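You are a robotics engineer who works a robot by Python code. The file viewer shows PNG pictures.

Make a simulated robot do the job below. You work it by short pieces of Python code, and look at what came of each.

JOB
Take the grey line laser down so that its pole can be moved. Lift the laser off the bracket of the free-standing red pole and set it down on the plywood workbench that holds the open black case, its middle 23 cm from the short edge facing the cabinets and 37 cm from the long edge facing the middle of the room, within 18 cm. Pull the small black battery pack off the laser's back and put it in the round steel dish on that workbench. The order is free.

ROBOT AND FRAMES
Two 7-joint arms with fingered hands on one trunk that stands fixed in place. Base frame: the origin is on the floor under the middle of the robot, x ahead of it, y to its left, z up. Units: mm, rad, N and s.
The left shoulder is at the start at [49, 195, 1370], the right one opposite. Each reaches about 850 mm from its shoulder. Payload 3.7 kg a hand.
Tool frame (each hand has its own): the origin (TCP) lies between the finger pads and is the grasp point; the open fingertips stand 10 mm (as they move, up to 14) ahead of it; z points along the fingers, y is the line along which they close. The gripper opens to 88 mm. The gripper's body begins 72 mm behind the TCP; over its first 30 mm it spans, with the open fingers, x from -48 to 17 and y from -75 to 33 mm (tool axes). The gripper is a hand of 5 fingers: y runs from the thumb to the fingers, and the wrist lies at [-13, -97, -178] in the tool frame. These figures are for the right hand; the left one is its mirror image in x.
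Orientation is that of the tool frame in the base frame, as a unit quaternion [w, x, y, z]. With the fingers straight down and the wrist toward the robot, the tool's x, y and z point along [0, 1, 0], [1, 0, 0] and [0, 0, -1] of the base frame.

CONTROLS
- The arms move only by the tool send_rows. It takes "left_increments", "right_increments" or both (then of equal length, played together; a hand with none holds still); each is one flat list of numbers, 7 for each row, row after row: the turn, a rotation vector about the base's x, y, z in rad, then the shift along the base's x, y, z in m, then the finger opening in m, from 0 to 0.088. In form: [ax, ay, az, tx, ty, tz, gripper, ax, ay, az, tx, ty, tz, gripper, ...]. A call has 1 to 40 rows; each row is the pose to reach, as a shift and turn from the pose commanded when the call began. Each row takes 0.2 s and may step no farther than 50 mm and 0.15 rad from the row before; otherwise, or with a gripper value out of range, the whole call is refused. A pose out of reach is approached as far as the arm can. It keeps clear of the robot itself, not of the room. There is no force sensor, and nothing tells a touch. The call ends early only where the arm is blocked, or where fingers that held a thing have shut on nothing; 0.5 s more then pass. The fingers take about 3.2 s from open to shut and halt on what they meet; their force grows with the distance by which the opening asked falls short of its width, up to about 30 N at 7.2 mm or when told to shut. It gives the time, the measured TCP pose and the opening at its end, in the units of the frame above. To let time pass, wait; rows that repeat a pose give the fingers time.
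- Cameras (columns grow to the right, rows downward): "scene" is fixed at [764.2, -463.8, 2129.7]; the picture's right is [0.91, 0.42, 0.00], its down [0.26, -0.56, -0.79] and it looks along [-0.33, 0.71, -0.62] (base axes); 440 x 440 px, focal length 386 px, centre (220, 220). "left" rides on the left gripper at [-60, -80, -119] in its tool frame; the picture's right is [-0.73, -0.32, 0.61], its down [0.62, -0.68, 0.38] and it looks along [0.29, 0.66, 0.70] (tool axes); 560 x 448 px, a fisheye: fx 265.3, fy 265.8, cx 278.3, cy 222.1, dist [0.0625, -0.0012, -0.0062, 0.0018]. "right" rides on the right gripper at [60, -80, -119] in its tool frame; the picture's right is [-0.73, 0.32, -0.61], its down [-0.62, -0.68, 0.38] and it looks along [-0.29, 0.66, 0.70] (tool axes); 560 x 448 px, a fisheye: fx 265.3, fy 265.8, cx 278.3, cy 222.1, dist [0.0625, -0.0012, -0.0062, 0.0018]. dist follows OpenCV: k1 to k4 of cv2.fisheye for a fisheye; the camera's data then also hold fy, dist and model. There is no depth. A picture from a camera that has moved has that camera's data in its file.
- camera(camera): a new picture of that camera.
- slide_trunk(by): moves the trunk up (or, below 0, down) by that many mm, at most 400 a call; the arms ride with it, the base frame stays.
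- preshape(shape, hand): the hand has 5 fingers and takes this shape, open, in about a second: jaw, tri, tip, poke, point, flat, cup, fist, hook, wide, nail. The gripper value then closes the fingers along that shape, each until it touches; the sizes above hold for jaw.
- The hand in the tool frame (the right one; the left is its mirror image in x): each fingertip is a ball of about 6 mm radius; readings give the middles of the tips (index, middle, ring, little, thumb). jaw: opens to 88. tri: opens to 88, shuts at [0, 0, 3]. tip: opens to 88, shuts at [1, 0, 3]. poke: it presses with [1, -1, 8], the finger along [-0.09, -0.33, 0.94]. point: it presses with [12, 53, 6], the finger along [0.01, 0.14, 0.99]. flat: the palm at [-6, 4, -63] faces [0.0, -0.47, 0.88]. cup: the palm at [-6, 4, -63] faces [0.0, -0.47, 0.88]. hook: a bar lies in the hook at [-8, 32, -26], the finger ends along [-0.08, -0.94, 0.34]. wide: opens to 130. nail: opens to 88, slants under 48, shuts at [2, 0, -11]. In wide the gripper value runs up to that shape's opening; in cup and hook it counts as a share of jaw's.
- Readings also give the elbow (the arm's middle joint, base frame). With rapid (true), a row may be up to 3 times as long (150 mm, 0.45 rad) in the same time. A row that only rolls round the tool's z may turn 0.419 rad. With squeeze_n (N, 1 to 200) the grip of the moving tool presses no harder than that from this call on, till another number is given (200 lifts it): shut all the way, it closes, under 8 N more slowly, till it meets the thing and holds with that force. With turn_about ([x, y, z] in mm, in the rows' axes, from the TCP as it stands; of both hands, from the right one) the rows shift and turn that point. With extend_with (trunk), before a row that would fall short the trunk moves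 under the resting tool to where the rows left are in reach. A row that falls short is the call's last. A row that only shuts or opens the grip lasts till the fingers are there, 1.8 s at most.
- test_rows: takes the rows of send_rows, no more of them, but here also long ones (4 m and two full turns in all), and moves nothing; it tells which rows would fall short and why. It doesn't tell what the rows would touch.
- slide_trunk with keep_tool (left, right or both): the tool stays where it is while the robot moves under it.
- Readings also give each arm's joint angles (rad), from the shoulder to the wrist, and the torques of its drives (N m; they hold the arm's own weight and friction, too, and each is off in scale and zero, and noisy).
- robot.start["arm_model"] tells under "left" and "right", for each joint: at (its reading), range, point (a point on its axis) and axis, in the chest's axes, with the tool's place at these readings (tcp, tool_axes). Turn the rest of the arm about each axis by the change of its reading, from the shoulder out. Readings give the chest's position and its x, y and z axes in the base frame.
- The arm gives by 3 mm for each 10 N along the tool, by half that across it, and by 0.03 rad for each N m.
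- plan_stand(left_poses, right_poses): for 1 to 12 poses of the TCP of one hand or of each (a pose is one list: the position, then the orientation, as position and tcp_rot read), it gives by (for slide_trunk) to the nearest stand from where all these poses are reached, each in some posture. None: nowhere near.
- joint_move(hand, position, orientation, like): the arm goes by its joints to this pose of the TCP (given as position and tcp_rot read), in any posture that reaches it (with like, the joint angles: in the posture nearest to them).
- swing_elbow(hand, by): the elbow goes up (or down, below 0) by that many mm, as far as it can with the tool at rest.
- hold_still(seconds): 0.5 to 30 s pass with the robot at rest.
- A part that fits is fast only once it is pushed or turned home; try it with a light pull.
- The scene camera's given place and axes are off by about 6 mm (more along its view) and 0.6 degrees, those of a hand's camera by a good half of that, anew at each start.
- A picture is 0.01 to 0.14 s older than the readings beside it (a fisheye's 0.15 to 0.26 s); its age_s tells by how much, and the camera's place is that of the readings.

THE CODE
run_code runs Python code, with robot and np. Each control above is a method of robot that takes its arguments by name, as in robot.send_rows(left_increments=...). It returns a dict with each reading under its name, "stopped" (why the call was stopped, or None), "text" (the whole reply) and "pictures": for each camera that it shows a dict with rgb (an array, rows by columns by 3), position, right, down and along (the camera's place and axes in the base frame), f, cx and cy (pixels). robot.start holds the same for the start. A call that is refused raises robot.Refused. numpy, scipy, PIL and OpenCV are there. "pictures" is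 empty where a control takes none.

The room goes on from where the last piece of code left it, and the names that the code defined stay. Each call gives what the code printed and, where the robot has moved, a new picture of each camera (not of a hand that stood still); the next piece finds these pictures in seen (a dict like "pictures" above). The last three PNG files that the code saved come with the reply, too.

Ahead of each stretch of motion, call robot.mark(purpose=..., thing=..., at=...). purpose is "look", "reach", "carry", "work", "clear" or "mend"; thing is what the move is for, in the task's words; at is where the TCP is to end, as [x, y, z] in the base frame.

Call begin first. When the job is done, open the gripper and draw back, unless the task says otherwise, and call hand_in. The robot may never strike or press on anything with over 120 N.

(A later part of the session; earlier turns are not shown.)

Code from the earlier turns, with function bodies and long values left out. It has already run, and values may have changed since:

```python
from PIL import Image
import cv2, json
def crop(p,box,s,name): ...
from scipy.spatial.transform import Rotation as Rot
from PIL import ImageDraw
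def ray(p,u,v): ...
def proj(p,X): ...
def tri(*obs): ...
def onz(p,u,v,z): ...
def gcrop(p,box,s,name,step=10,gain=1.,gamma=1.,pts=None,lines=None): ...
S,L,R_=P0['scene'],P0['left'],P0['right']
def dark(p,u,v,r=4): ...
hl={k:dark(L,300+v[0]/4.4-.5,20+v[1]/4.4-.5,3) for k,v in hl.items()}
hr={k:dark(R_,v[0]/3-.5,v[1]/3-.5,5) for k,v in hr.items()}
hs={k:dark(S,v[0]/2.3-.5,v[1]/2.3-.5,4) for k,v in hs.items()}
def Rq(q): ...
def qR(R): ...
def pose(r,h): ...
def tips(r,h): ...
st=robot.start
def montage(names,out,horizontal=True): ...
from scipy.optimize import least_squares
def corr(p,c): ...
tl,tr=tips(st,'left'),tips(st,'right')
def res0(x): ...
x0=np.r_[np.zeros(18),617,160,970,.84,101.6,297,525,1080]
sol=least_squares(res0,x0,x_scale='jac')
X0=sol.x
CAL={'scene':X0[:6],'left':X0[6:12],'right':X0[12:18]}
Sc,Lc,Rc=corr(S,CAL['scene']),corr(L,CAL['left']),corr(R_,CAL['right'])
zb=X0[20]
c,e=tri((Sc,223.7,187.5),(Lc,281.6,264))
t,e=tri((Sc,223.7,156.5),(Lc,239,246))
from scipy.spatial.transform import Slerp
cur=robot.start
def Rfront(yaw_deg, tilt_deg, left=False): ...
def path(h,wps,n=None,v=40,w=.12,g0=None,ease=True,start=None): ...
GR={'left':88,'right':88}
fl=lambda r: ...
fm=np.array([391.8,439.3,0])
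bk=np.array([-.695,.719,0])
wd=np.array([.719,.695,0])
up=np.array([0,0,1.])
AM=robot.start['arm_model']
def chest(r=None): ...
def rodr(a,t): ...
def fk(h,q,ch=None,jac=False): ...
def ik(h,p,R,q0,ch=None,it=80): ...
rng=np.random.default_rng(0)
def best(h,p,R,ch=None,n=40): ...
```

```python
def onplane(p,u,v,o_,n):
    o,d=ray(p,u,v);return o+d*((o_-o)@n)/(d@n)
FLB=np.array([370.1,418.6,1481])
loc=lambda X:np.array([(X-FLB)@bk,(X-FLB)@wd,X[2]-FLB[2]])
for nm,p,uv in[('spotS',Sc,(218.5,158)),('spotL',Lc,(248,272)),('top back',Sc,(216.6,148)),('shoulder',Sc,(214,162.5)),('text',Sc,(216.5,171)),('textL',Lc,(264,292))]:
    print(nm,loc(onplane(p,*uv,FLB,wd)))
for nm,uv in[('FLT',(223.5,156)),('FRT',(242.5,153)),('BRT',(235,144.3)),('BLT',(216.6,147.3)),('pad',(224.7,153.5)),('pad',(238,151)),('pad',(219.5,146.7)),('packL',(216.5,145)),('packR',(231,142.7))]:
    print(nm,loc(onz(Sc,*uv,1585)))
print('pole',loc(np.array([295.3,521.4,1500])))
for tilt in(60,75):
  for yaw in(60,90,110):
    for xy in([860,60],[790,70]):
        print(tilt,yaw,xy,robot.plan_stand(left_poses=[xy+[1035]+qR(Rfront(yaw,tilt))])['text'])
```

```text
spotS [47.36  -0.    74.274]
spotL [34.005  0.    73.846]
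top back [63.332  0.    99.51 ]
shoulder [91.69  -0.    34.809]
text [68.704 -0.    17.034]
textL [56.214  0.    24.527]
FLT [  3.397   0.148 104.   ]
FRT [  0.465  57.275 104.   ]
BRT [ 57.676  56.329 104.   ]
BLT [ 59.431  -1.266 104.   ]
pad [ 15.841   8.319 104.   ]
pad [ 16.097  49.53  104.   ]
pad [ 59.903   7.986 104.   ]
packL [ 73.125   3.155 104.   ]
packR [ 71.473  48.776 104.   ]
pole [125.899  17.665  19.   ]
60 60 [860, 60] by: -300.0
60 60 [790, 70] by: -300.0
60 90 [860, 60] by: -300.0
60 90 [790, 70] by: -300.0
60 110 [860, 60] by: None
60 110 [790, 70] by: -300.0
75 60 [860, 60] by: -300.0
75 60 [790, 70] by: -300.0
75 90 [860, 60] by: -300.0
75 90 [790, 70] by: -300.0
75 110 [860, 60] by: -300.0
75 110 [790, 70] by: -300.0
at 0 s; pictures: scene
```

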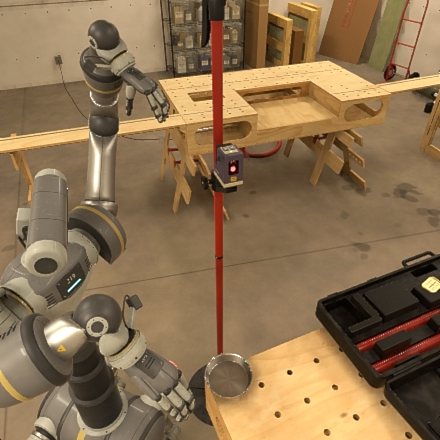

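```python
W=lambda b,w,z:FLB+b*bk+w*wd+z*up
for tilt in(55,65):
    Rg=Rfront(134,tilt);g=W(20,30,78);pre=g-85*Rg[:,2]
    rows=path('left',[(pre,Rg,88),(g,Rg,88),(g+40*up,Rg,88),(g+40*up-120*bk,Rg,88)])
    print(tilt,pre,len(rows),robot.test_rows(left_increments=fl(rows))['text'])
    rows=path('left',[(pre,Rg,88)])
    p0,R0=pose(cur,'left')
    for r in rows:
        dR=Rot.from_rotvec(r[:3]).as_matrix();q=dict(Lc)
        q['position']=p0+r[3:6]*1000+dR@(Lc['position']-p0)
        for k in('right','down','along'):q[k]=dR@Lc[k]
        print(p0+r[3:6]*1000,proj(q,[W(40,0,74),W(70,5,90),W(0,0,0),W(93,0,0)]).round().tolist())
```

```text
55 [ 411.637  418.759 1628.628] 16 left hand would fall short: row 16 (row 16: joint 2, 6 at its end (1 is at the shoulder); short by 24.0 mm and 0.0 rad; another posture of the arm reaches the last pose; with extend_with the robot looks for a place from which the rows are in reach)
left fingertips at the last pose, as now bent (base frame): [[498.0, 400.0, 1595.0], [491.0, 409.0, 1602.0], [484.0, 416.0, 1613.0], [481.0, 416.0, 1633.0], [425.0, 333.0, 1599.0]]
[ 211.345  311.433 1719.885] [[254.0, 271.0], [238.0, 287.0], [291.0, 259.0], [274.0, 311.0]]
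[ 234.236  323.699 1709.456] [[268.0, 264.0], [250.0, 281.0], [307.0, 249.0], [288.0, 303.0]]
[ 262.849  339.031 1696.419] [[285.0, 259.0], [266.0, 277.0], [327.0, 240.0], [306.0, 297.0]]
[ 291.462  354.363 1683.382] [[301.0, 258.0], [280.0, 278.0], [348.0, 235.0], [323.0, 295.0]]
[ 320.075  369.696 1670.346] [[317.0, 264.0], [293.0, 285.0], [370.0, 236.0], [340.0, 297.0]]
[ 348.688  385.028 1657.309] [[331.0, 277.0], [304.0, 298.0], [391.0, 243.0], [355.0, 304.0]]
[ 377.302  400.361 1644.272] [[342.0, 298.0], [313.0, 317.0], [411.0, 259.0], [368.0, 317.0]]
[ 400.192  412.626 1633.843] [[348.0, 321.0], [317.0, 337.0], [425.0, 278.0], [376.0, 330.0]]
[ 411.637  418.759 1628.628] [[349.0, 334.0], [318.0, 348.0], [431.0, 290.0], [379.0, 337.0]]
65 [ 402.724  427.989 1636.036] 15 every row is in reach
left fingertips at the last pose, as now bent (base frame): [[499.0, 399.0, 1596.0], [490.0, 409.0, 1601.0], [483.0, 417.0, 1609.0], [478.0, 420.0, 1629.0], [425.0, 333.0, 1599.0]]
[ 210.863  311.932 1720.286] [[253.0, 272.0], [237.0, 287.0], [290.0, 259.0], [273.0, 311.0]]
[ 232.79   325.196 1710.657] [[266.0, 265.0], [249.0, 282.0], [305.0, 251.0], [286.0, 305.0]]
[ 260.199  341.775 1698.622] [[282.0, 260.0], [263.0, 278.0], [325.0, 244.0], [302.0, 300.0]]
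[ 287.608  358.355 1686.586] [[298.0, 260.0], [276.0, 279.0], [345.0, 241.0], [317.0, 299.0]]
[ 315.016  374.935 1674.55 ] [[314.0, 266.0], [289.0, 285.0], [365.0, 243.0], [332.0, 303.0]]
[ 342.425  391.514 1662.515] [[327.0, 279.0], [299.0, 298.0], [386.0, 251.0], [345.0, 311.0]]
[ 369.834  408.094 1650.479] [[338.0, 300.0], [307.0, 318.0], [405.0, 267.0], [356.0, 324.0]]
[ 391.76   421.358 1640.85 ] [[344.0, 322.0], [310.0, 338.0], [418.0, 286.0], [362.0, 337.0]]
[ 402.724  427.989 1636.036] [[346.0, 335.0], [311.0, 349.0], [423.0, 298.0], [365.0, 345.0]]
at 0 s; pictures: scene
```

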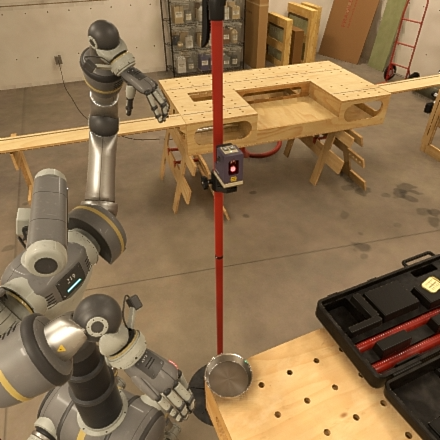

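```python
LOG=[]
def send(**k):
    global cur
    kk={}
    for a,b in k.items():
        if a in('left','right'):kk[a+'_increments']=fl(b);GR[a]=float(np.asarray(b)[-1][6]*1000)
        else:kk[a]=b
    cur=robot.send_rows(**kk);LOG.append(cur);show();return cur
def show():
    print('t',cur['time_s'],'stopped',cur['stopped'])
    for h in('left','right'):
        print(h,cur[h+'_position'],cur[h+'_tcp_rot'],'g',cur[h+'_gripper_width'],'q',cur[h+'_joint angles'],'tau',cur[h+'_joint torques'],'el',cur[h+'_elbow'])
def pic(c):
    p=robot.camera(camera=c)['pictures'][c];q=corr(p,CAL[c]);q['raw']=p;q['name']=c;q['state']=cur;return q
Rg=Rfront(134,65);g=W(20,30,78);pre=g-85*Rg[:,2]
robot.mark(purpose='reach',thing='grey line laser',at=fl(g))
rows=path('left',[(pre,Rg,88)])
send(left=rows[:5])
L1=pic('left');S1=pic('scene')
gcrop(L1,(220,180,420,370),5,'a.png',gamma=.7)
```

```text
t 1.5 stopped None
left [316.7, 376.5, 1674.6] [-0.116, 0.537, 0.834, 0.049] g 87.7 q [0.161, 2.506, 0.559, 1.36, 1.995, -1.861, 0.436] tau [4.53, 8.08, 3.58, -3.85, -0.3, 0.37, 0.05] el [30.1, 378.0, 1649.1]
right [532.5, -194.4, 1461.8] [0.0, 0.707, 0.707, -0.001] g 87.4 q [2.306, 0.822, -1.752, 1.684, 1.621, -1.452, 0.855] tau [13.92, -3.29, 7.54, -4.2, -0.27, 0.23, 0.07] el [235.7, -419.1, 1533.9]
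at 2 s; pictures: scene, left, a.png
```

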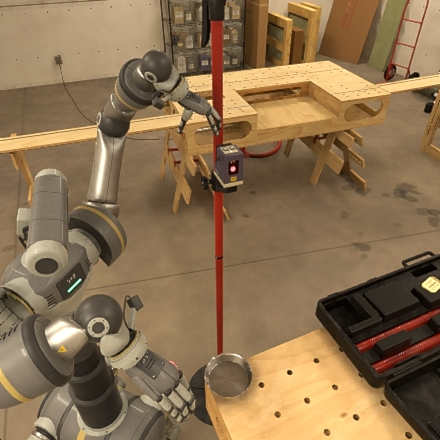

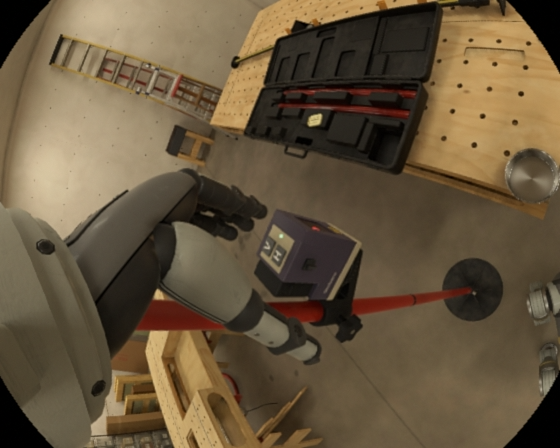

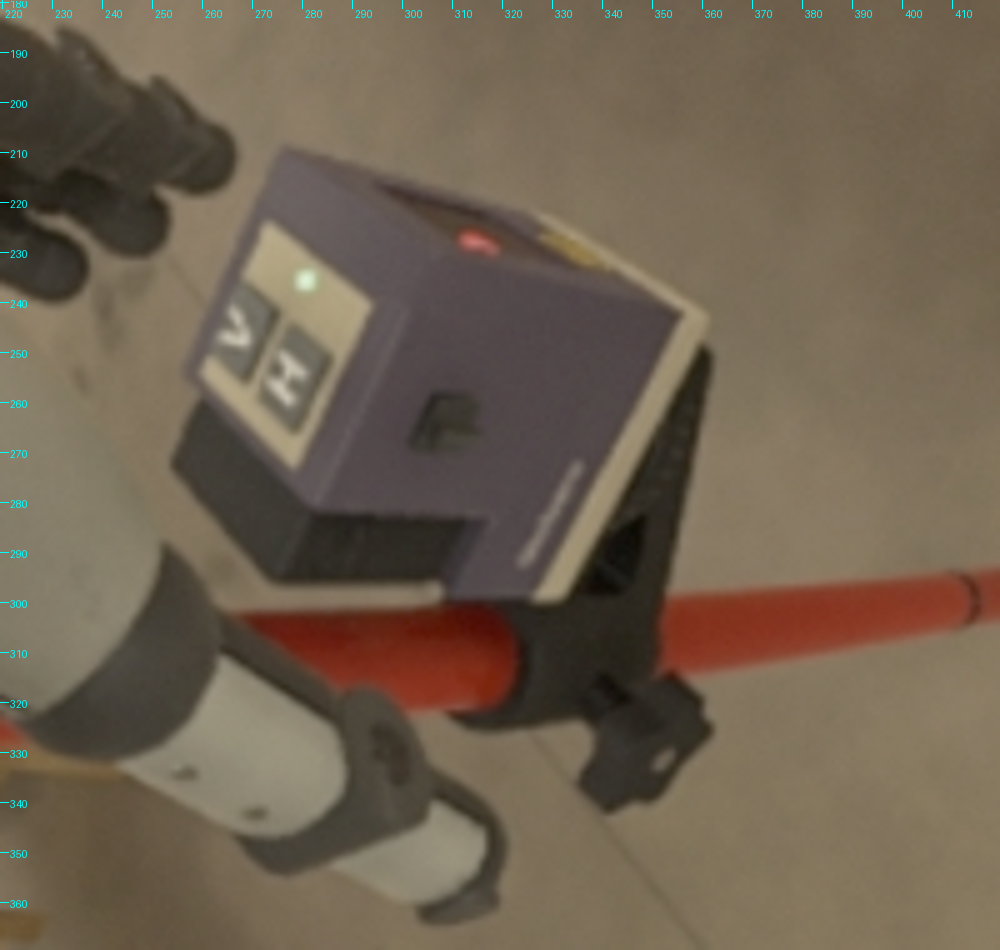

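```python
print('LED',tri((Sc,230.8,151),(L1,280.8,235.6)))
print('FLB',tri((Sc,223.7,187.5),(L1,361.7,243.5),(Lc,281.6,264)), tri((L1,361.7,243.5),(Lc,281.6,264)))
print('BLB',tri((Sc,213,172),(L1,330.5,300)))
print('FRB',tri((Sc,242.6,183.3),(L1,328.5,222)))
print('padFL',tri((Sc,224.7,153.5),(L1,294,240.5)))
print('padFR',tri((Sc,238,151),(L1,273,223.7)))
print('padBL',tri((Sc,219.5,146.7),(L1,278.6,273.3)))
print('switch',tri((Sc,218.3,158.5),(L1,310,265)))
print('ring',tri((Sc,218.7,257),(Lc,347.5,339),(L1,414.3,298.5)))
print('dish',tri((Sc,227.7,378.5),(Lc,419.3,218.5),(L1,532,177)))
gcrop(L1,(245,200,370,310),8,'a.png',gamma=.6,step=5)
e1=np.array([np.cos(X0[21]),np.sin(X0[21]),0]);e2=np.array([e1[1],-e1[0],0])
G=lambda i,j:X0[18:21]+X0[22]*(i*e1+j*e2)
gcrop(L1,(400,0,560,220),4.5,'b.png',pts=np.array([G(i,j) for i in range(3) for j in range(5)]))
gcrop(S1,(170,95,250,200),9,'c.png',pts=tips(cur,'left'),step=5)
```

```text
LED (array([ 376.256,  457.569, 1587.156]), [2.6, 2.6])
FLB (array([ 370.666,  420.508, 1481.312]), [3.3, 3.5, 0.8]) (array([ 371.537,  421.612, 1482.204]), [1.9, 1.9])
BLB (array([ 308.018,  478.554, 1487.653]), [3.6, 3.6])
FRB (array([ 415.053,  463.828, 1483.09 ]), [4.4, 4.4])
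padFL (array([ 365.112,  439.944, 1585.765]), [3.0, 3.0])
padFR (array([ 394.418,  468.696, 1586.045]), [3.1, 3.1])
padBL (array([ 336.556,  465.362, 1588.705]), [2.4, 2.4])
switch (array([ 342.363,  444.334, 1561.4  ]), [2.7, 2.7])
ring (array([ 299.101,  520.741, 1068.066]), [1.9, 5.1, 5.7])
dish (array([515.806, 123.733, 975.895]), [4.0, 3.4, 6.9])
at 2 s; pictures: a.png, b.png, c.png
```

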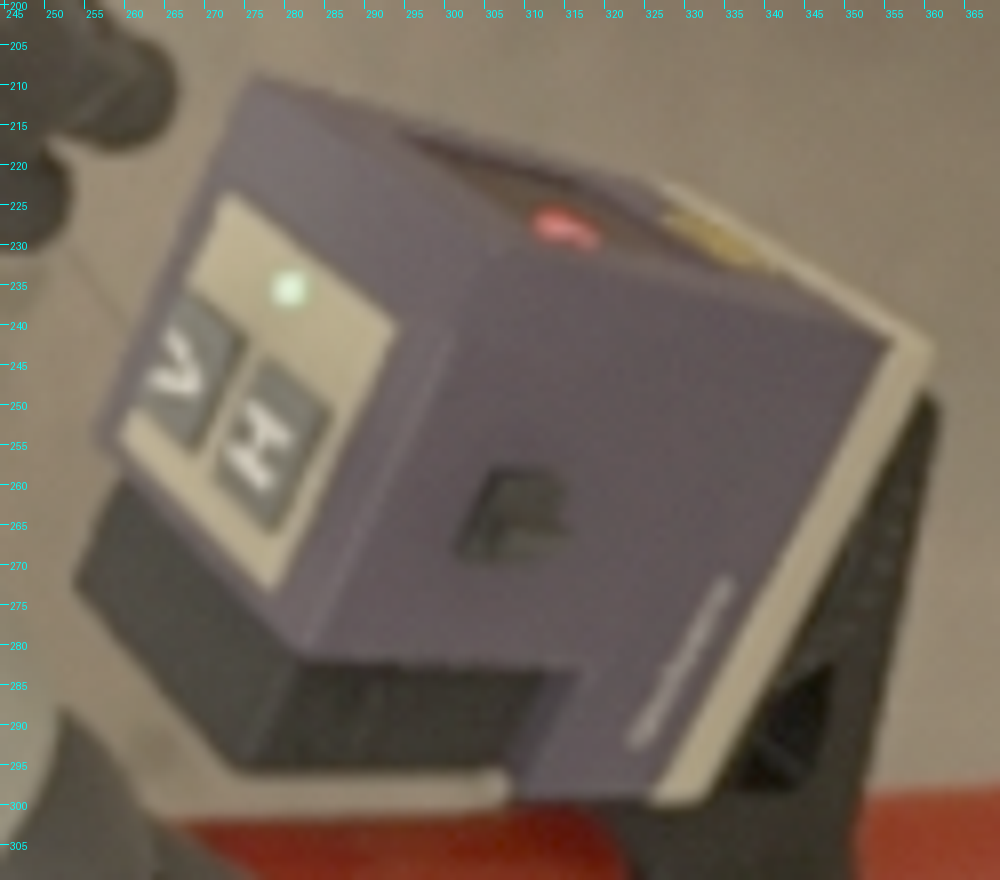

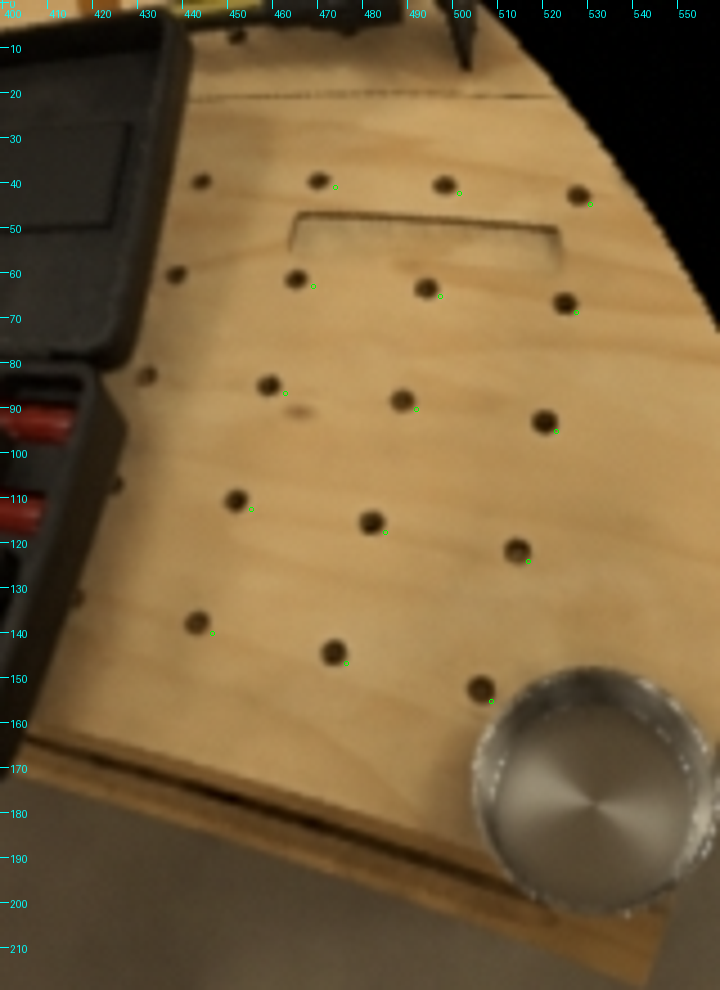

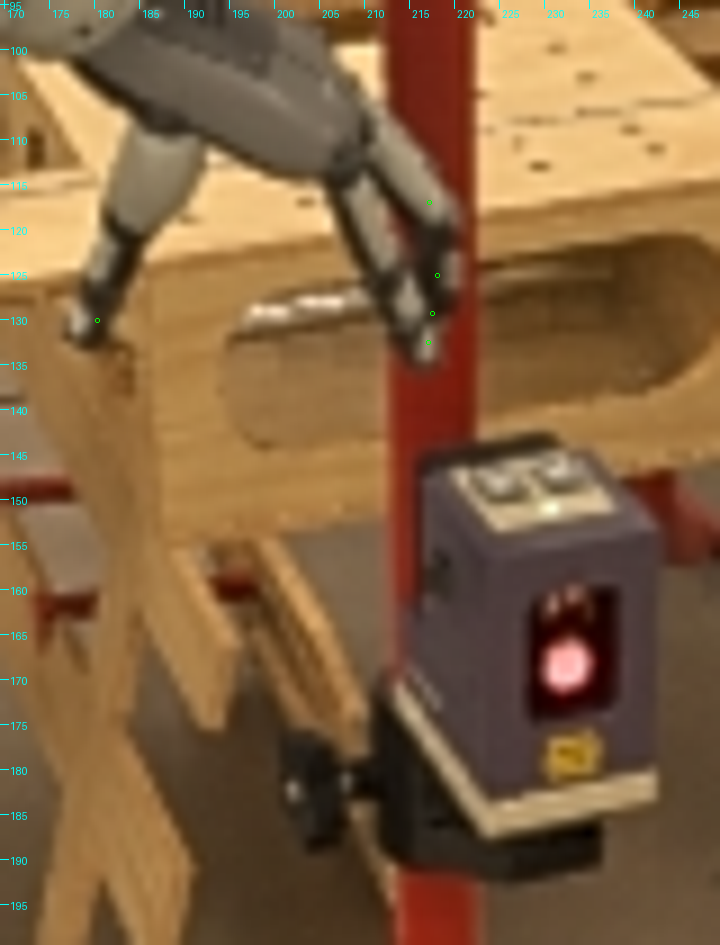

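```python
g=W(20,32,80);pre=g-70*Rg[:,2]
send(left=path('left',[(pre,Rg,88)]))
L2=pic('left');S2=pic('scene')
gcrop(L2,(250,220,460,410),5,'a.png',gamma=.7)
gcrop(S2,(200,110,280,200),9,'b.png',pts=tips(cur,'left'),step=5)
for r in[st]+LOG:
    p,R,_=fk('left',r['left_joint angles'],chest(r));p2,R2=pose(r,'left');print(p-p2,Rot.from_matrix(R@R2.T).as_rotvec(),r['chest position'],r['chest axes'][0])
```

```text
t 3.0 stopped None
left [398.9, 432.9, 1624.5] [-0.199, 0.379, 0.9, 0.083] g 87.7 q [-0.105, 2.545, 0.496, 1.299, 1.721, -1.834, 0.602] tau [8.28, 7.84, 3.98, -4.03, -0.45, 0.21, 0.01] el [102.5, 369.3, 1648.5]
right [532.1, -194.2, 1462.1] [0.0, 0.707, 0.707, -0.001] g 87.4 q [2.306, 0.822, -1.752, 1.684, 1.621, -1.452, 0.855] tau [14.03, -3.15, 7.49, -3.95, -0.25, 0.21, 0.01] el [235.7, -419.1, 1533.9]
[-0.684  0.158  0.03 ] [0.001 0.001 0.001] [28.7, 0.3, 1369.5] [1.0, 0.0, 0.0034]
[-1.891 -0.412 -0.572] [-0.002  0.001  0.001] [28.9, 0.4, 1369.5] [1.0, 0.0, 0.0032]
[-1.339  0.187  0.058] [ 0.001  0.001 -0.002] [28.7, 0.6, 1369.5] [1.0, 0.0, 0.0034]
at 3 s; pictures: scene, left, a.png, b.png
```

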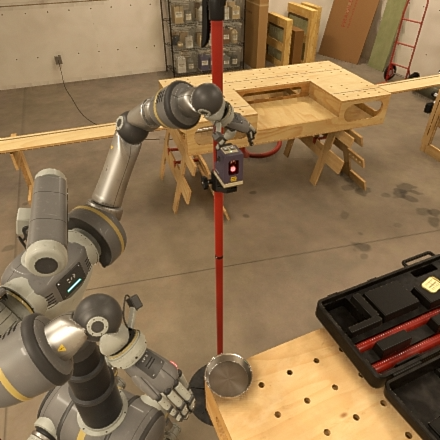

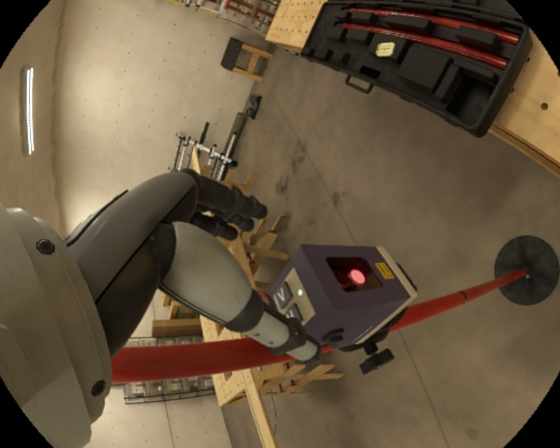

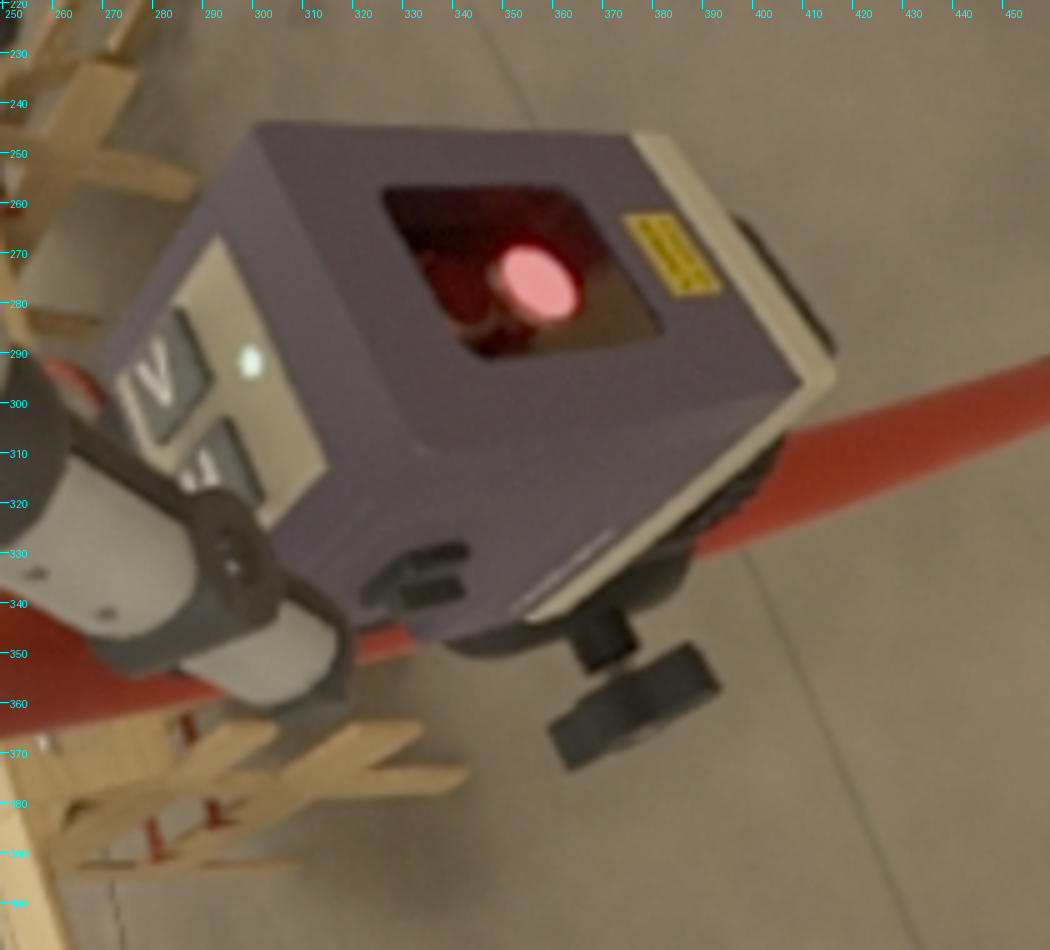

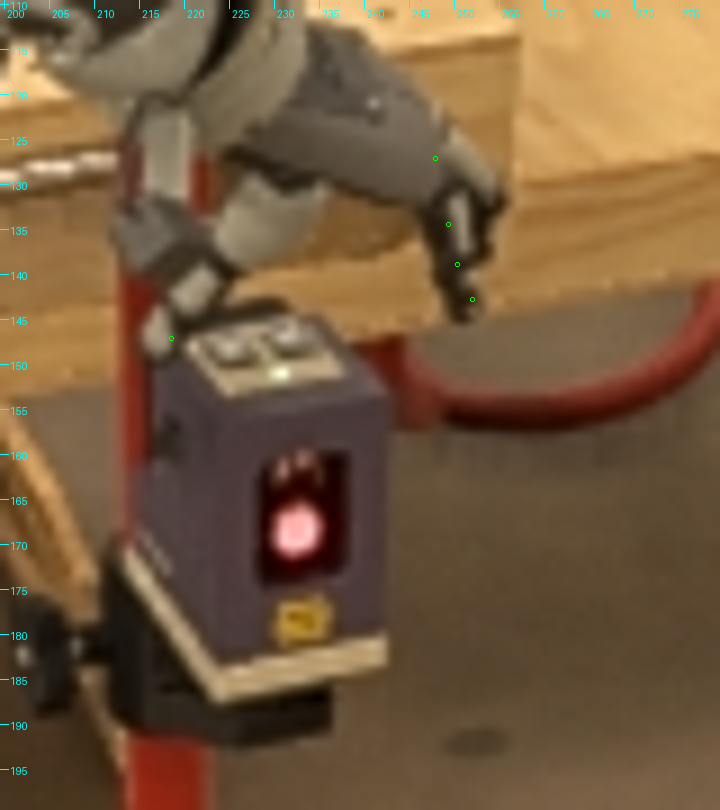

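```python
hl1={}
for i in range(3):
    for j in range(5):
        if (i,j)==(0,0):continue
        u,v=proj(L1,G(i,j))[0];hl1[(i,j)]=dark(L1,u-3,v-2,4)
views={'S':(S,'scene'),'L0':(L,'left'),'R0':(R_,'right'),'L1':(L1['raw'],'left'),'L2':(L2['raw'],'left')}
holes={'S':hs,'L0':hl,'R0':hr,'L1':hl1}
obs={'S':dict(LED=(230.8,151),FLB=(223.7,187.3),BLB=(213,172.5),FRB=(242.4,183.2),pFL=(224.7,153.5),pFR=(238,151),pBL=(219.5,146.7),lab=(233.2,178.6)),
 'L0':dict(FLB=(281.6,264),FLb=(277.3,262.3)),
 'L1':dict(LED=(280.6,235.6),FLB=(361.5,243),FLb=(356.2,242.2),BLB=(331.8,299.8),BLb=(325.5,299.6),FRB=(328.5,222),pFL=(294,240.3),pFR=(273,223.3),pBL=(278.4,273.4),pBR=(259.2,253.7)),
 'L2':dict(LED=(299.8,291.7),FLB=(417,294.3),FLb=(410,295.8),FRB=(382.3,246),FRb=(376,246),BLb=(354,343),pFL=(315,313),pFR=(293,266.6),pBR=(272.6,295.5),lab=(383.7,270.3))}
rings={'S':(218.7,257),'L0':(347.5,339),'L1':(414.3,298.5),'L2':(465,296.5)}
vn=list(views);ci={'scene':0,'left':6,'right':12}
def lpts(d):
    Wd,Ln,Ht,hb,pb0,pb1,pw,lb,lz=d
    return dict(LED=(lb,0,Ht+.5),FLB=(0,-Wd/2,0),FLb=(0,-Wd/2,hb),FRB=(0,Wd/2,0),FRb=(0,Wd/2,hb),BLB=(Ln,-Wd/2,0),BLb=(Ln,-Wd/2,hb),pFL=(pb0,-pw,Ht),pFR=(pb0,pw,Ht),pBL=(pb1,-pw,Ht),pBR=(pb1,pw,Ht),lab=(0,0,lz))
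def lframe(a): return np.c_[[np.cos(a),np.sin(a),0],[np.sin(a),-np.cos(a),0],[0,0,1]]
def cams(x): return {n:corr(views[n][0],x[ci[views[n][1]]:][:6]+x[39+6*i:45+6*i]) for i,n in enumerate(vn)}
tp=[(tips(st,'left'),[(128.3,112.6),(159.6,120)]),(tips(LOG[0],'left'),[(179.2,130.7),(216.3,132.8)]),(tips(LOG[1],'left'),[(217.5,147.3),(251,143)])]
def res1(x,verbose=False):
    C=cams(x);ox,oy,oz,a,sp=x[18:23];F=lframe(a)
    out=[x[:3]/5,x[3:6]/.008,x[6:9]/2.5,x[9:12]/.005,x[12:15]/2.5,x[15:18]/.005,[(sp-101.6)/.5],(x[39:].reshape(-1,6)/[.6,.6,.6,.002,.002,.002]).ravel()]
    for n,h in holes.items():
        X=np.array([x[18:21]+sp*(k[0]*F[:,0]+k[1]*F[:,1]) for k in h]);r=proj(C[n],X)-np.array(list(h.values()));out.append(r.ravel()/.4)
        if verbose:print(n,'holes',np.abs(r).max())
    M=lpts(x[30:39]);F=lframe(x[29])
    for n,o in obs.items():
        r=proj(C[n],np.array([x[26:29]+F@M[k] for k in o]))-np.array(list(o.values()));out.append(r.ravel()/.5)
        if verbose:print(n,'laser',np.abs(r).max())
    for n,uv in rings.items():out.append((proj(C[n],x[23:26])[0]-uv)/1.)
    for t,uv in tp:out.append(((proj(C['S'],t[[4,0]])-uv)/1.).ravel())
    out.append(((proj(C['L0'],tr[[4,0]])-[(485.3,40.3),(449.5,29.6)])/1.).ravel())
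    return np.concatenate(out)
x1=np.r_[X0,392,440,1482,np.radians(134),60,88,104,8,15,55,20,20,20,np.zeros(6*len(vn))]
sol=least_squares(res1,x1,x_scale='jac');X1=sol.x;res1(X1,True);sd=np.sqrt(np.diag(np.linalg.inv(sol.jac.T@sol.jac)))
print(sol.cost);print(X1[:18].reshape(3,6));print('bench',X1[18:23],sd[18:23]);print('pole',X1[23:26]);print('laser',X1[26:29],np.degrees(X1[29]),sd[26:30]);print(X1[30:39]);print(X1[39:].reshape(-1,6))
C=cams(X1);LO=X1[26:29];LF=lframe(X1[29]);bk,wd=LF[:,0],LF[:,1]
loc=lambda X:(np.atleast_2d(X)-LO)@LF
W=lambda b,w,z:LO+LF@np.array([b,w,z])
hw=X1[30]/2
for nm,n,uv,w in[('sw','L1',(305.5,257.7),-hw),('sw','L1',(301,269),-hw),('sw','L1',(314,258),-hw),('sw','L1',(309,270),-hw),('sw','L2',(330,330),-hw),('sw','L2',(343,328),-hw),('notch top','L1',(282.5,282),-hw),('notch bot','L1',(317,283.3),-hw),('notch back','L1',(310,299.5),-hw),('packBT','L1',(274,296),-25),('packBB','L1',(308,295.5),-25)]:
    print(nm,loc(onplane(C[n],*uv,W(0,w,0),wd)))
print('packBL',loc(tri((C['L1'],274,296),(C['S'],216.3,145.2))[0]),'packBR',loc(tri((C['L1'],253.5,272.3),(C['S'],231,142.5))[0]))
for z in(96,100):print(z,loc(onz(C['L1'],274,296,LO[2]+z)),loc(onz(C['L1'],253.5,272.3,LO[2]+z)))
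print('FRT',loc(tri((C['L1'],276,208.7),(C['L2'],300,244))[0]))
```

```text
S holes 0.7152473024770529
L0 holes 0.5005916624130577
R0 holes 0.5562037028997793
L1 holes 0.6828115254821796
S laser 0.92149123442465
L0 laser 0.404749261103575
L1 laser 1.3180703960712776
L2 laser 0.848209286292672
74.07136970254882
[[ 2.209  0.369 -1.32  -0.007 -0.     0.011]
 [ 4.765  2.714 -1.148 -0.003  0.008  0.002]
 [ 0.133 -3.609 -1.338 -0.002  0.002 -0.003]]
bench [614.917 158.509 959.442   0.843 102.257] [1.828 1.6   3.021 0.003 0.338]
pole [ 298.87   522.621 1060.545]
laser [ 391.094  443.336 1480.424] 134.84350935045836 [1.14  1.117 1.462 0.005]
[ 60.636  87.319 104.605  11.381  17.105  57.576  21.014  21.903  24.725]
[[ 0.032  0.005 -0.019 -0.    -0.     0.001]
 [-0.176  0.196  0.082  0.001 -0.002 -0.003]
 [ 0.008 -0.208 -0.077 -0.     0.    -0.   ]
 [ 0.498  0.127  0.292 -0.001  0.004  0.003]
 [-0.047 -0.167 -0.44  -0.001 -0.001  0.   ]]
sw [[ 30.593 -30.318  86.878]]
sw [[ 44.648 -30.318  85.261]]
sw [[ 29.582 -30.318  73.646]]
sw [[ 44.999 -30.318  72.005]]
sw [[ 31.33  -30.318  85.791]]
sw [[ 33.34  -30.318  70.378]]
notch top [[ 62.304 -30.318 102.873]]
notch bot [[ 62.196 -30.318  46.37 ]]
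notch back [[ 86.409 -30.318  43.241]]
packBT [[ 84.636 -25.     99.486]]
packBB [[ 84.107 -25.     43.631]]
packBL [[ 87.73  -20.699  95.238]] packBR [[86.773 27.176 96.094]]
96 [[ 87.028 -21.761  96.   ]] [[86.941 27.486 96.   ]]
100 [[ 84.283 -25.477 100.   ]] [[ 84.197  22.782 100.   ]]
FRT [[  1.439  30.112 101.922]]
at 3 s; pictures: none, as the robot has not moved
```

```python
CAL={'scene':X1[:6],'left':X1[6:12],'right':X1[12:18]}
gl=np.array([17,0,73.]);Rg=Rfront(134.6,65);g=W(*gl)
def track(h,wps,q0=None,start=None,ch=None):
    q=np.array(cur[h+'_joint angles']) if q0 is None else q0;p0,R0=start or pose(cur,h);rg=np.array(AM[h]['range']);em=0
    for r in path(h,wps,ease=False,start=start):
        q,e=ik(h,p0+r[3:6]*1000,Rot.from_rotvec(r[:3]).as_matrix()@R0,q,ch);em=max(em,e)
    return q,round(em,1),round(float(np.minimum(q-rg[:,0],rg[:,1]-q).min()),2),fk(h,q,ch)[2][3].round()
for psi in(-35,-50,-65):
  for hp in([400,90,1280],[440,110,1230],[400,90,1350]):
    hp=np.array(hp,float);F=lframe(np.radians(psi));o=hp-F@gl;pk=o+F@[76,0,74]
    wl=[(g,Rg,80),(g+45*up,Rg,80),(g+45*up-110*bk,Rfront(120,65),80),(np.array([470,220,1480.]),Rfront(45,65),80),(hp,Rfront(psi,65),80)]
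    wr=[(pk+70*F[:,0],Rfront(psi+180,15),80),(pk,Rfront(psi+180,15),80)]
    print(psi,hp,'\n L',track('left',wl),'\n R',track('right',wr))
    print('  ',robot.test_rows(left_increments=fl(path('left',wl,n=40,ease=False)))['text'].split('\n')[0])
    print('  ',robot.test_rows(right_increments=fl(path('right',wr)))['text'].split('\n')[0])
```

```text
-35 [ 400.   90. 1280.] 
 L (array([-1.032,  2.144,  1.179,  2.131,  2.381, -0.892, -1.477]), np.float64(0.3), 0.12, array([ 229.,  460., 1465.])) 
 R (array([ 1.336,  0.596, -1.396,  1.57 ,  2.66 , -0.943,  0.048]), np.float64(0.0), 0.2, array([ 334., -357., 1308.]))
   every row is in reach
   every row is in reach
-35 [ 440.  110. 1230.] 
 L (array([-1.152,  2.162,  1.131,  2.001,  2.374, -0.883, -1.652]), np.float64(0.3), 0.0, array([ 244.,  457., 1443.])) 
 R (array([ 1.257,  0.446, -1.377,  1.305,  2.628, -1.042, -0.06 ]), np.float64(0.1), 0.23, array([ 348., -312., 1280.]))
   every row is in reach
   every row is in reach
-35 [ 400.   90. 1350.] 
 L (array([-0.928,  2.168,  1.262,  2.05 ,  2.492, -1.027, -1.429]), np.float64(0.3), 0.22, array([ 223.,  455., 1489.])) 
 R (array([ 1.453,  0.598, -1.36 ,  1.583,  2.683, -0.962,  0.176]), np.float64(0.0), 0.18, array([ 339., -357., 1343.]))
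   every row is in reach
   every row is in reach
-50 [ 400.   90. 1280.] 
 L (array([-1.11 ,  2.199,  1.242,  2.018,  2.5  , -1.081, -1.762]), np.float64(0.3), 0.04, array([ 249.,  448., 1459.])) 
 R (array([ 1.352,  0.776, -1.457,  1.852,  2.585, -0.577,  0.182]), np.float64(0.0), 0.28, array([ 302., -406., 1318.]))
   left hand would fall short: row 40 (row 40: joint 1, 2 at its end (1 is at the shoulder); short by 11.0 mm and 3.997 rad; another posture of the arm reaches the last pose; with extend_with the robot looks for a place from which the rows are in reach)
   every row is in reach
-50 [ 440.  110. 1230.] 
 L (array([-1.152,  2.241,  1.104,  1.881,  2.527, -1.061, -1.965]), np.float64(0.3), 0.0, array([ 262.,  440., 1451.])) 
 R (array([ 1.239,  0.639, -1.418,  1.629,  2.572, -0.651,  0.067]), np.float64(0.1), 0.29, array([ 320., -369., 1282.]))
   left hand would fall short: row 40 (row 40: joint 1, 2 at its end (1 is at the shoulder); short by 11.0 mm and 3.892 rad; another posture of the arm reaches the last pose; with extend_with the robot looks for a place from which the rows are in reach)
   every row is in reach
-50 [ 400.   90. 1350.] 
 L (array([-1.009,  2.225,  1.318,  1.941,  2.596, -1.206, -1.698]), np.float64(0.3), 0.14, array([ 243.,  442., 1484.])) 
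 R (array([ 1.496,  0.78 , -1.433,  1.866,  2.586, -0.606,  0.342]), np.float64(0.0), 0.28, array([ 306., -407., 1355.]))
   left hand would fall short: row 40 (row 40: joint 2 at its end (1 is at the shoulder); short by 7.0 mm and 3.979 rad; another posture of the arm reaches the last pose; with extend_with the robot looks for a place from which the rows are in reach)
   every row is in reach
-65 [ 400.   90. 1280.] 
 L (array([-1.152,  2.276,  1.267,  1.909,  2.572, -1.27 , -2.001]), np.float64(0.3), 0.0, array([ 269.,  430., 1459.])) 
 R (array([ 1.494,  0.909, -1.662,  2.112,  2.349, -0.167,  0.496]), np.float64(0.2), 0.4, array([ 276., -438., 1350.]))
   left hand would fall short: row 37 (row 37: joint 1, 2 at its end (1 is at the shoulder); short by 9.0 mm and 3.857 rad; another posture of the arm reaches the last pose; with extend_with the robot looks for a place from which the rows are in reach)
   every row is in reach
-65 [ 440.  110. 1230.] 
 L (array([-1.152,  2.336,  1.075,  1.766,  2.611, -1.245, -2.222]), np.float64(0.3), 0.0, array([ 282.,  417., 1459.])) 
 R (array([ 1.293,  0.783, -1.547,  1.911,  2.381, -0.235,  0.329]), np.float64(0.1), 0.48, array([ 296., -408., 1301.]))
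   left hand would fall short: row 37 (row 37: joint 1, 2 at its end (1 is at the shoulder); short by 10.0 mm and 3.77 rad; another posture of the arm reaches the last pose; with extend_with the robot looks for a place from which the rows are in reach)
   every row is in reach
-65 [ 400.   90. 1350.] 
 L (array([-1.07 ,  2.299,  1.358,  1.833,  2.654, -1.394, -1.922]), np.float64(0.3), 0.08, array([ 265.,  425., 1482.])) 
 R (array([ 1.686,  0.914, -1.662,  2.127,  2.294, -0.219,  0.734]), np.float64(0.3), 0.39, array([ 274., -440., 1394.]))
   left hand would fall short: row 37 (row 37: joint 2 at its end (1 is at the shoulder); short by 6.0 mm and 3.892 rad; another posture of the arm reaches the last pose; with extend_with the robot looks for a place from which the rows are in reach)
   every row is in reach
at 3 s; pictures: scene
```

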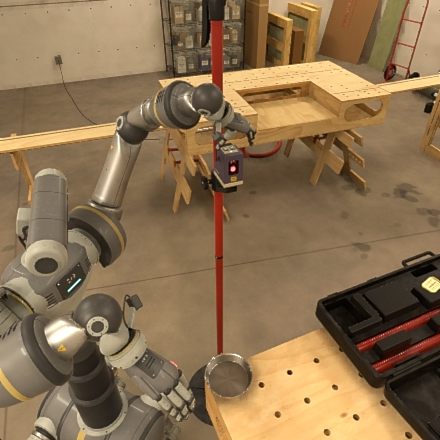

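```python
robot.mark(purpose='reach',thing='grey line laser',at=fl(g))
send(left=path('left',[(g,Rg,76)],n=5))
L3=pic('left');S3=pic('scene')
print(loc(tips(cur,'left')),loc(pose(cur,'left')[0]))
def wire(O,F,pack=True):
    h=30.3;pr=[(0,0),(87.3,0),(87.3,44),(62,44),(62,104),(0,104)];Ls=[]
    for i,(b,z) in enumerate(pr):
        b2,z2=pr[(i+1)%6]
        Ls+=[((b,-h,z),(b,h,z)),((b,-h,z),(b2,-h,z2)),((b,h,z),(b2,h,z2))]
    if pack:
        for w in(-24,24):Ls+=[((62,w,98),(86,w,98)),((86,w,98),(86,w,45))]
        Ls+=[((86,-24,98),(86,24,98))]
    return [(O+F@np.array(a),O+F@np.array(b)) for a,b in Ls]
gcrop(L3,(180,150,500,448),3.3,'a.png',gamma=.7,lines=wire(LO,LF))
gcrop(S3,(195,120,275,205),9,'b.png',step=5,gamma=.7)
```

```text
t 4.5 stopped None
left [380.2, 452.0, 1555.4] [-0.197, 0.378, 0.901, 0.086] g 75.0 q [0.014, 2.379, 0.408, 1.611, 1.648, -1.787, 0.764] tau [5.96, 7.81, 2.65, -3.78, -0.41, -0.72, 0.12] el [73.8, 417.4, 1617.9]
right [531.8, -195.5, 1461.6] [-0.001, 0.707, 0.707, 0.0] g 87.4 q [2.306, 0.822, -1.752, 1.684, 1.621, -1.452, 0.855] tau [13.86, -3.61, 7.9, -3.96, -0.35, 0.29, 0.09] el [235.7, -419.1, 1533.9]
[[  9.537  40.095  68.325]
 [ 23.288  41.351  76.457]
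 [ 34.218  37.984  84.782]
 [ 41.412  40.341 101.131]
 [ 15.45  -38.177  70.419]] [[13.826 -1.615 74.976]]
at 4 s; pictures: scene, left, a.png, b.png
```

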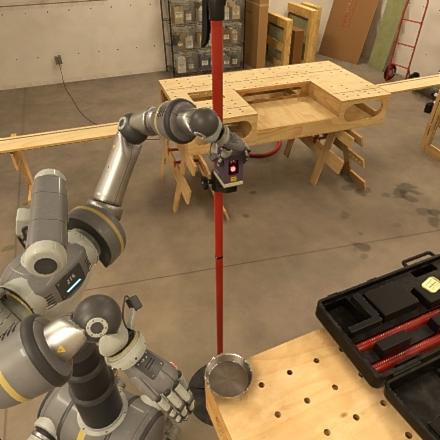

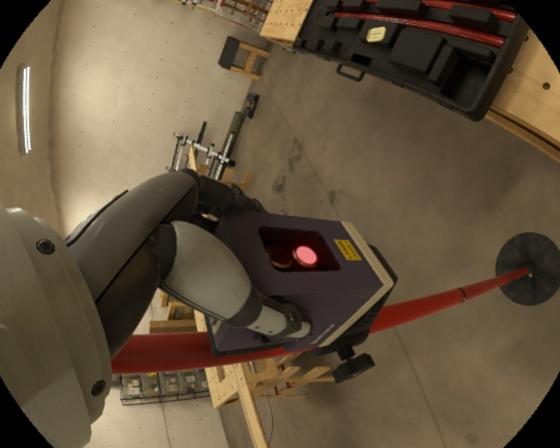

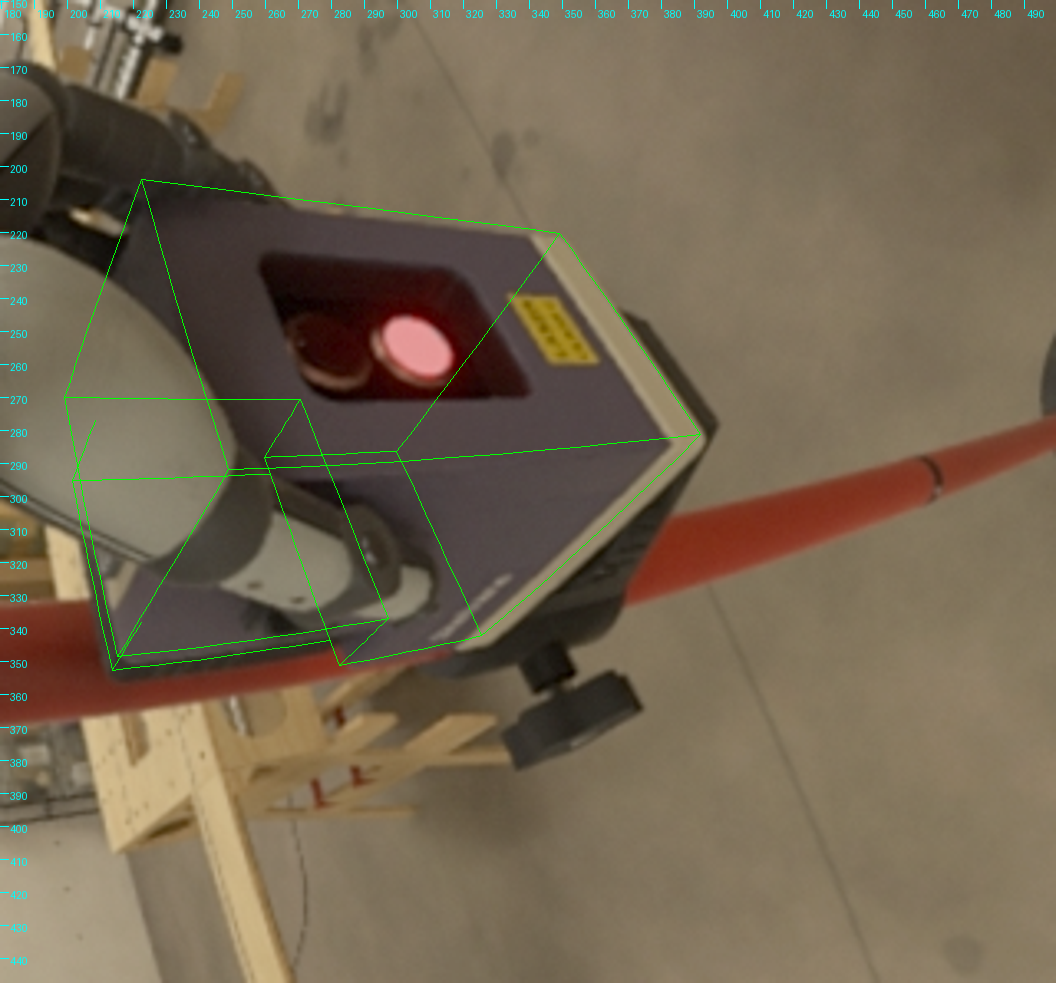

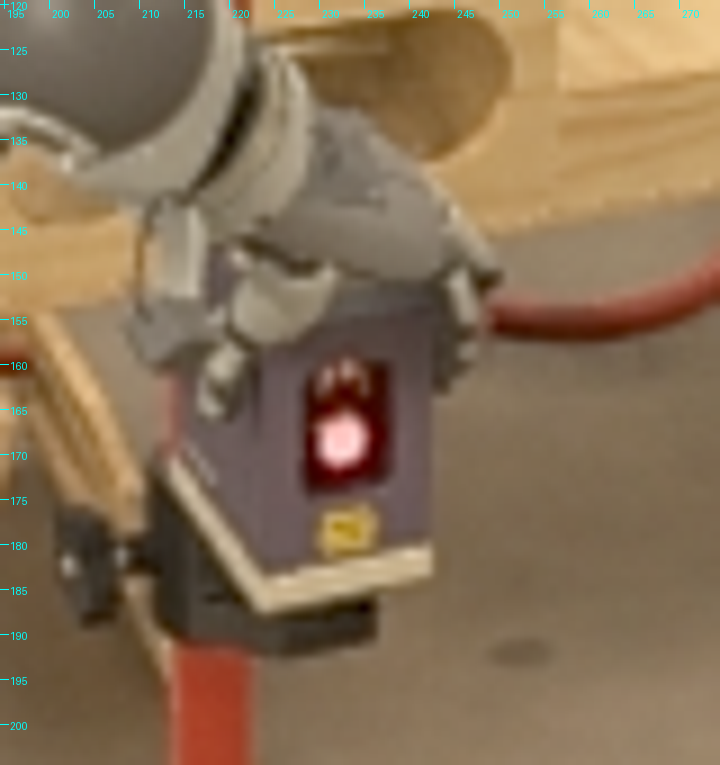

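```python
def ortho(p,O,ex,ey,xr,yr,s,name,gamma=.7,lines=None):
    xs=np.arange(xr[0],xr[1],1/s);ys=np.arange(yr[0],yr[1],1/s);XX,YY=np.meshgrid(xs,ys)
    uv=proj(p,O+XX.reshape(-1,1)*ex+YY.reshape(-1,1)*ey).reshape(len(ys),len(xs),2).astype(np.float32)
    a=cv2.remap(p['rgb'],uv[...,0],uv[...,1],cv2.INTER_CUBIC);im=Image.fromarray((255*(a/255.)**gamma).astype(np.uint8));d=ImageDraw.Draw(im)
    for x in range(-(-xr[0]//10)*10,xr[1],10):
        for y in range(-(-yr[0]//10)*10,yr[1],10):
            X,Y=(x-xr[0])*s,(y-yr[0])*s;d.point([(X,Y),(X+1,Y),(X,Y+1)],fill='cyan')
            if x==0:d.text((2,Y-4),str(y),fill='cyan')
        if x%20==0:d.text(((x-xr[0])*s,2),str(x),fill='cyan')
    if lines:
        for a_,b_ in lines:d.line([(((q-O)@ex-xr[0])*s,((q-O)@ey-yr[0])*s) for q in(a_,b_)],fill='lime')
    im.save(name)
p,R=pose(st,'left');ortho(C['S'],p,R[:,1],R[:,2],(-80,80),(-110,20),3.5,'t1.bmp')
p,R=pose(LOG[0],'left');ortho(corr(S1['raw'],CAL['scene']),p,R[:,1],R[:,2],(-80,80),(-110,20),3.5,'t2.bmp')
montage(['t1.bmp','t2.bmp'],'a.png')
p,R=pose(st,'right');ortho(C['L0'],p,R[:,1],R[:,2],(-80,80),(-110,20),5,'b.png')
p,R=pose(cur,'left');print((np.array([W(0,-30,104),W(0,30,104),W(17,-30,104),W(40,30,104)])-p)@R,cur['left_fingertips'])
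for s_ in(S,S2,S3):
    w=s_['rgb'][163:174,227:238,2].astype(float);w=np.clip(w-110,0,None);yy,xx=np.mgrid[163:174,227:238];print((w*xx).sum()/w.sum(),(w*yy).sum()/w.sum())
print(cur['text'])
```

```text
[[ -0.496 -28.103 -32.392]
 [ -0.23   31.894 -31.87 ]
 [ 14.935 -28.233 -25.259]
 [ 36.077  31.588 -15.087]] [[-6.5, 41.7, 4.6], [9.4, 42.9, 3.0], [22.8, 39.5, 0.0], [36.2, 41.9, -11.8], [-0.6, -36.6, 4.5]]
232.5376782077393 168.62830957230142
232.53306205493388 168.6317395727365
232.54312114989733 168.629363449692
time_s: 4.5
left_position: [380.2, 452.0, 1555.4]
left_tcp_rot: [-0.197, 0.378, 0.901, 0.086]
left_gripper_width: 75.0
left_shape: jaw
left_fingertips: [[-6.5, 41.7, 4.6], [9.4, 42.9, 3.0], [22.8, 39.5, 0.0], [36.2, 41.9, -11.8], [-0.6, -36.6, 4.5]]
left_joint angles: [0.014, 2.379, 0.408, 1.611, 1.648, -1.787, 0.764]
left_joint torques: [5.96, 7.81, 2.65, -3.78, -0.41, -0.72, 0.12]
left_elbow: [73.8, 417.4, 1617.9]
right_position: [531.8, -195.5, 1461.6]
right_tcp_rot: [-0.001, 0.707, 0.707, 0.0]
right_gripper_width: 87.4
right_shape: jaw
right_fingertips: [[4.5, 49.1, 1.8], [-8.8, 49.3, 3.1], [-23.1, 49.9, -0.6], [-36.4, 48.4, -16.1], [0.7, -50.2, 0.7]]
right_joint angles: [2.306, 0.822, -1.752, 1.684, 1.621, -1.452, 0.855]
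right_joint torques: [13.86, -3.61, 7.9, -3.96, -0.35, 0.29, 0.09]
right_elbow: [235.7, -419.1, 1533.9]
left joints allow a turn about the tool's z of: [1.92, -0.698]
trunk travel left (down, up): [-385.0, 31.0]
chest position: [29.4, -0.8, 1370.6]
chest axes: [[1.0, 0.0, 0.0031], [0.0, 1.0, 0.0006], [-0.0031, -0.0006, 1.0]]
at 4 s; pictures: a.png, b.png
```

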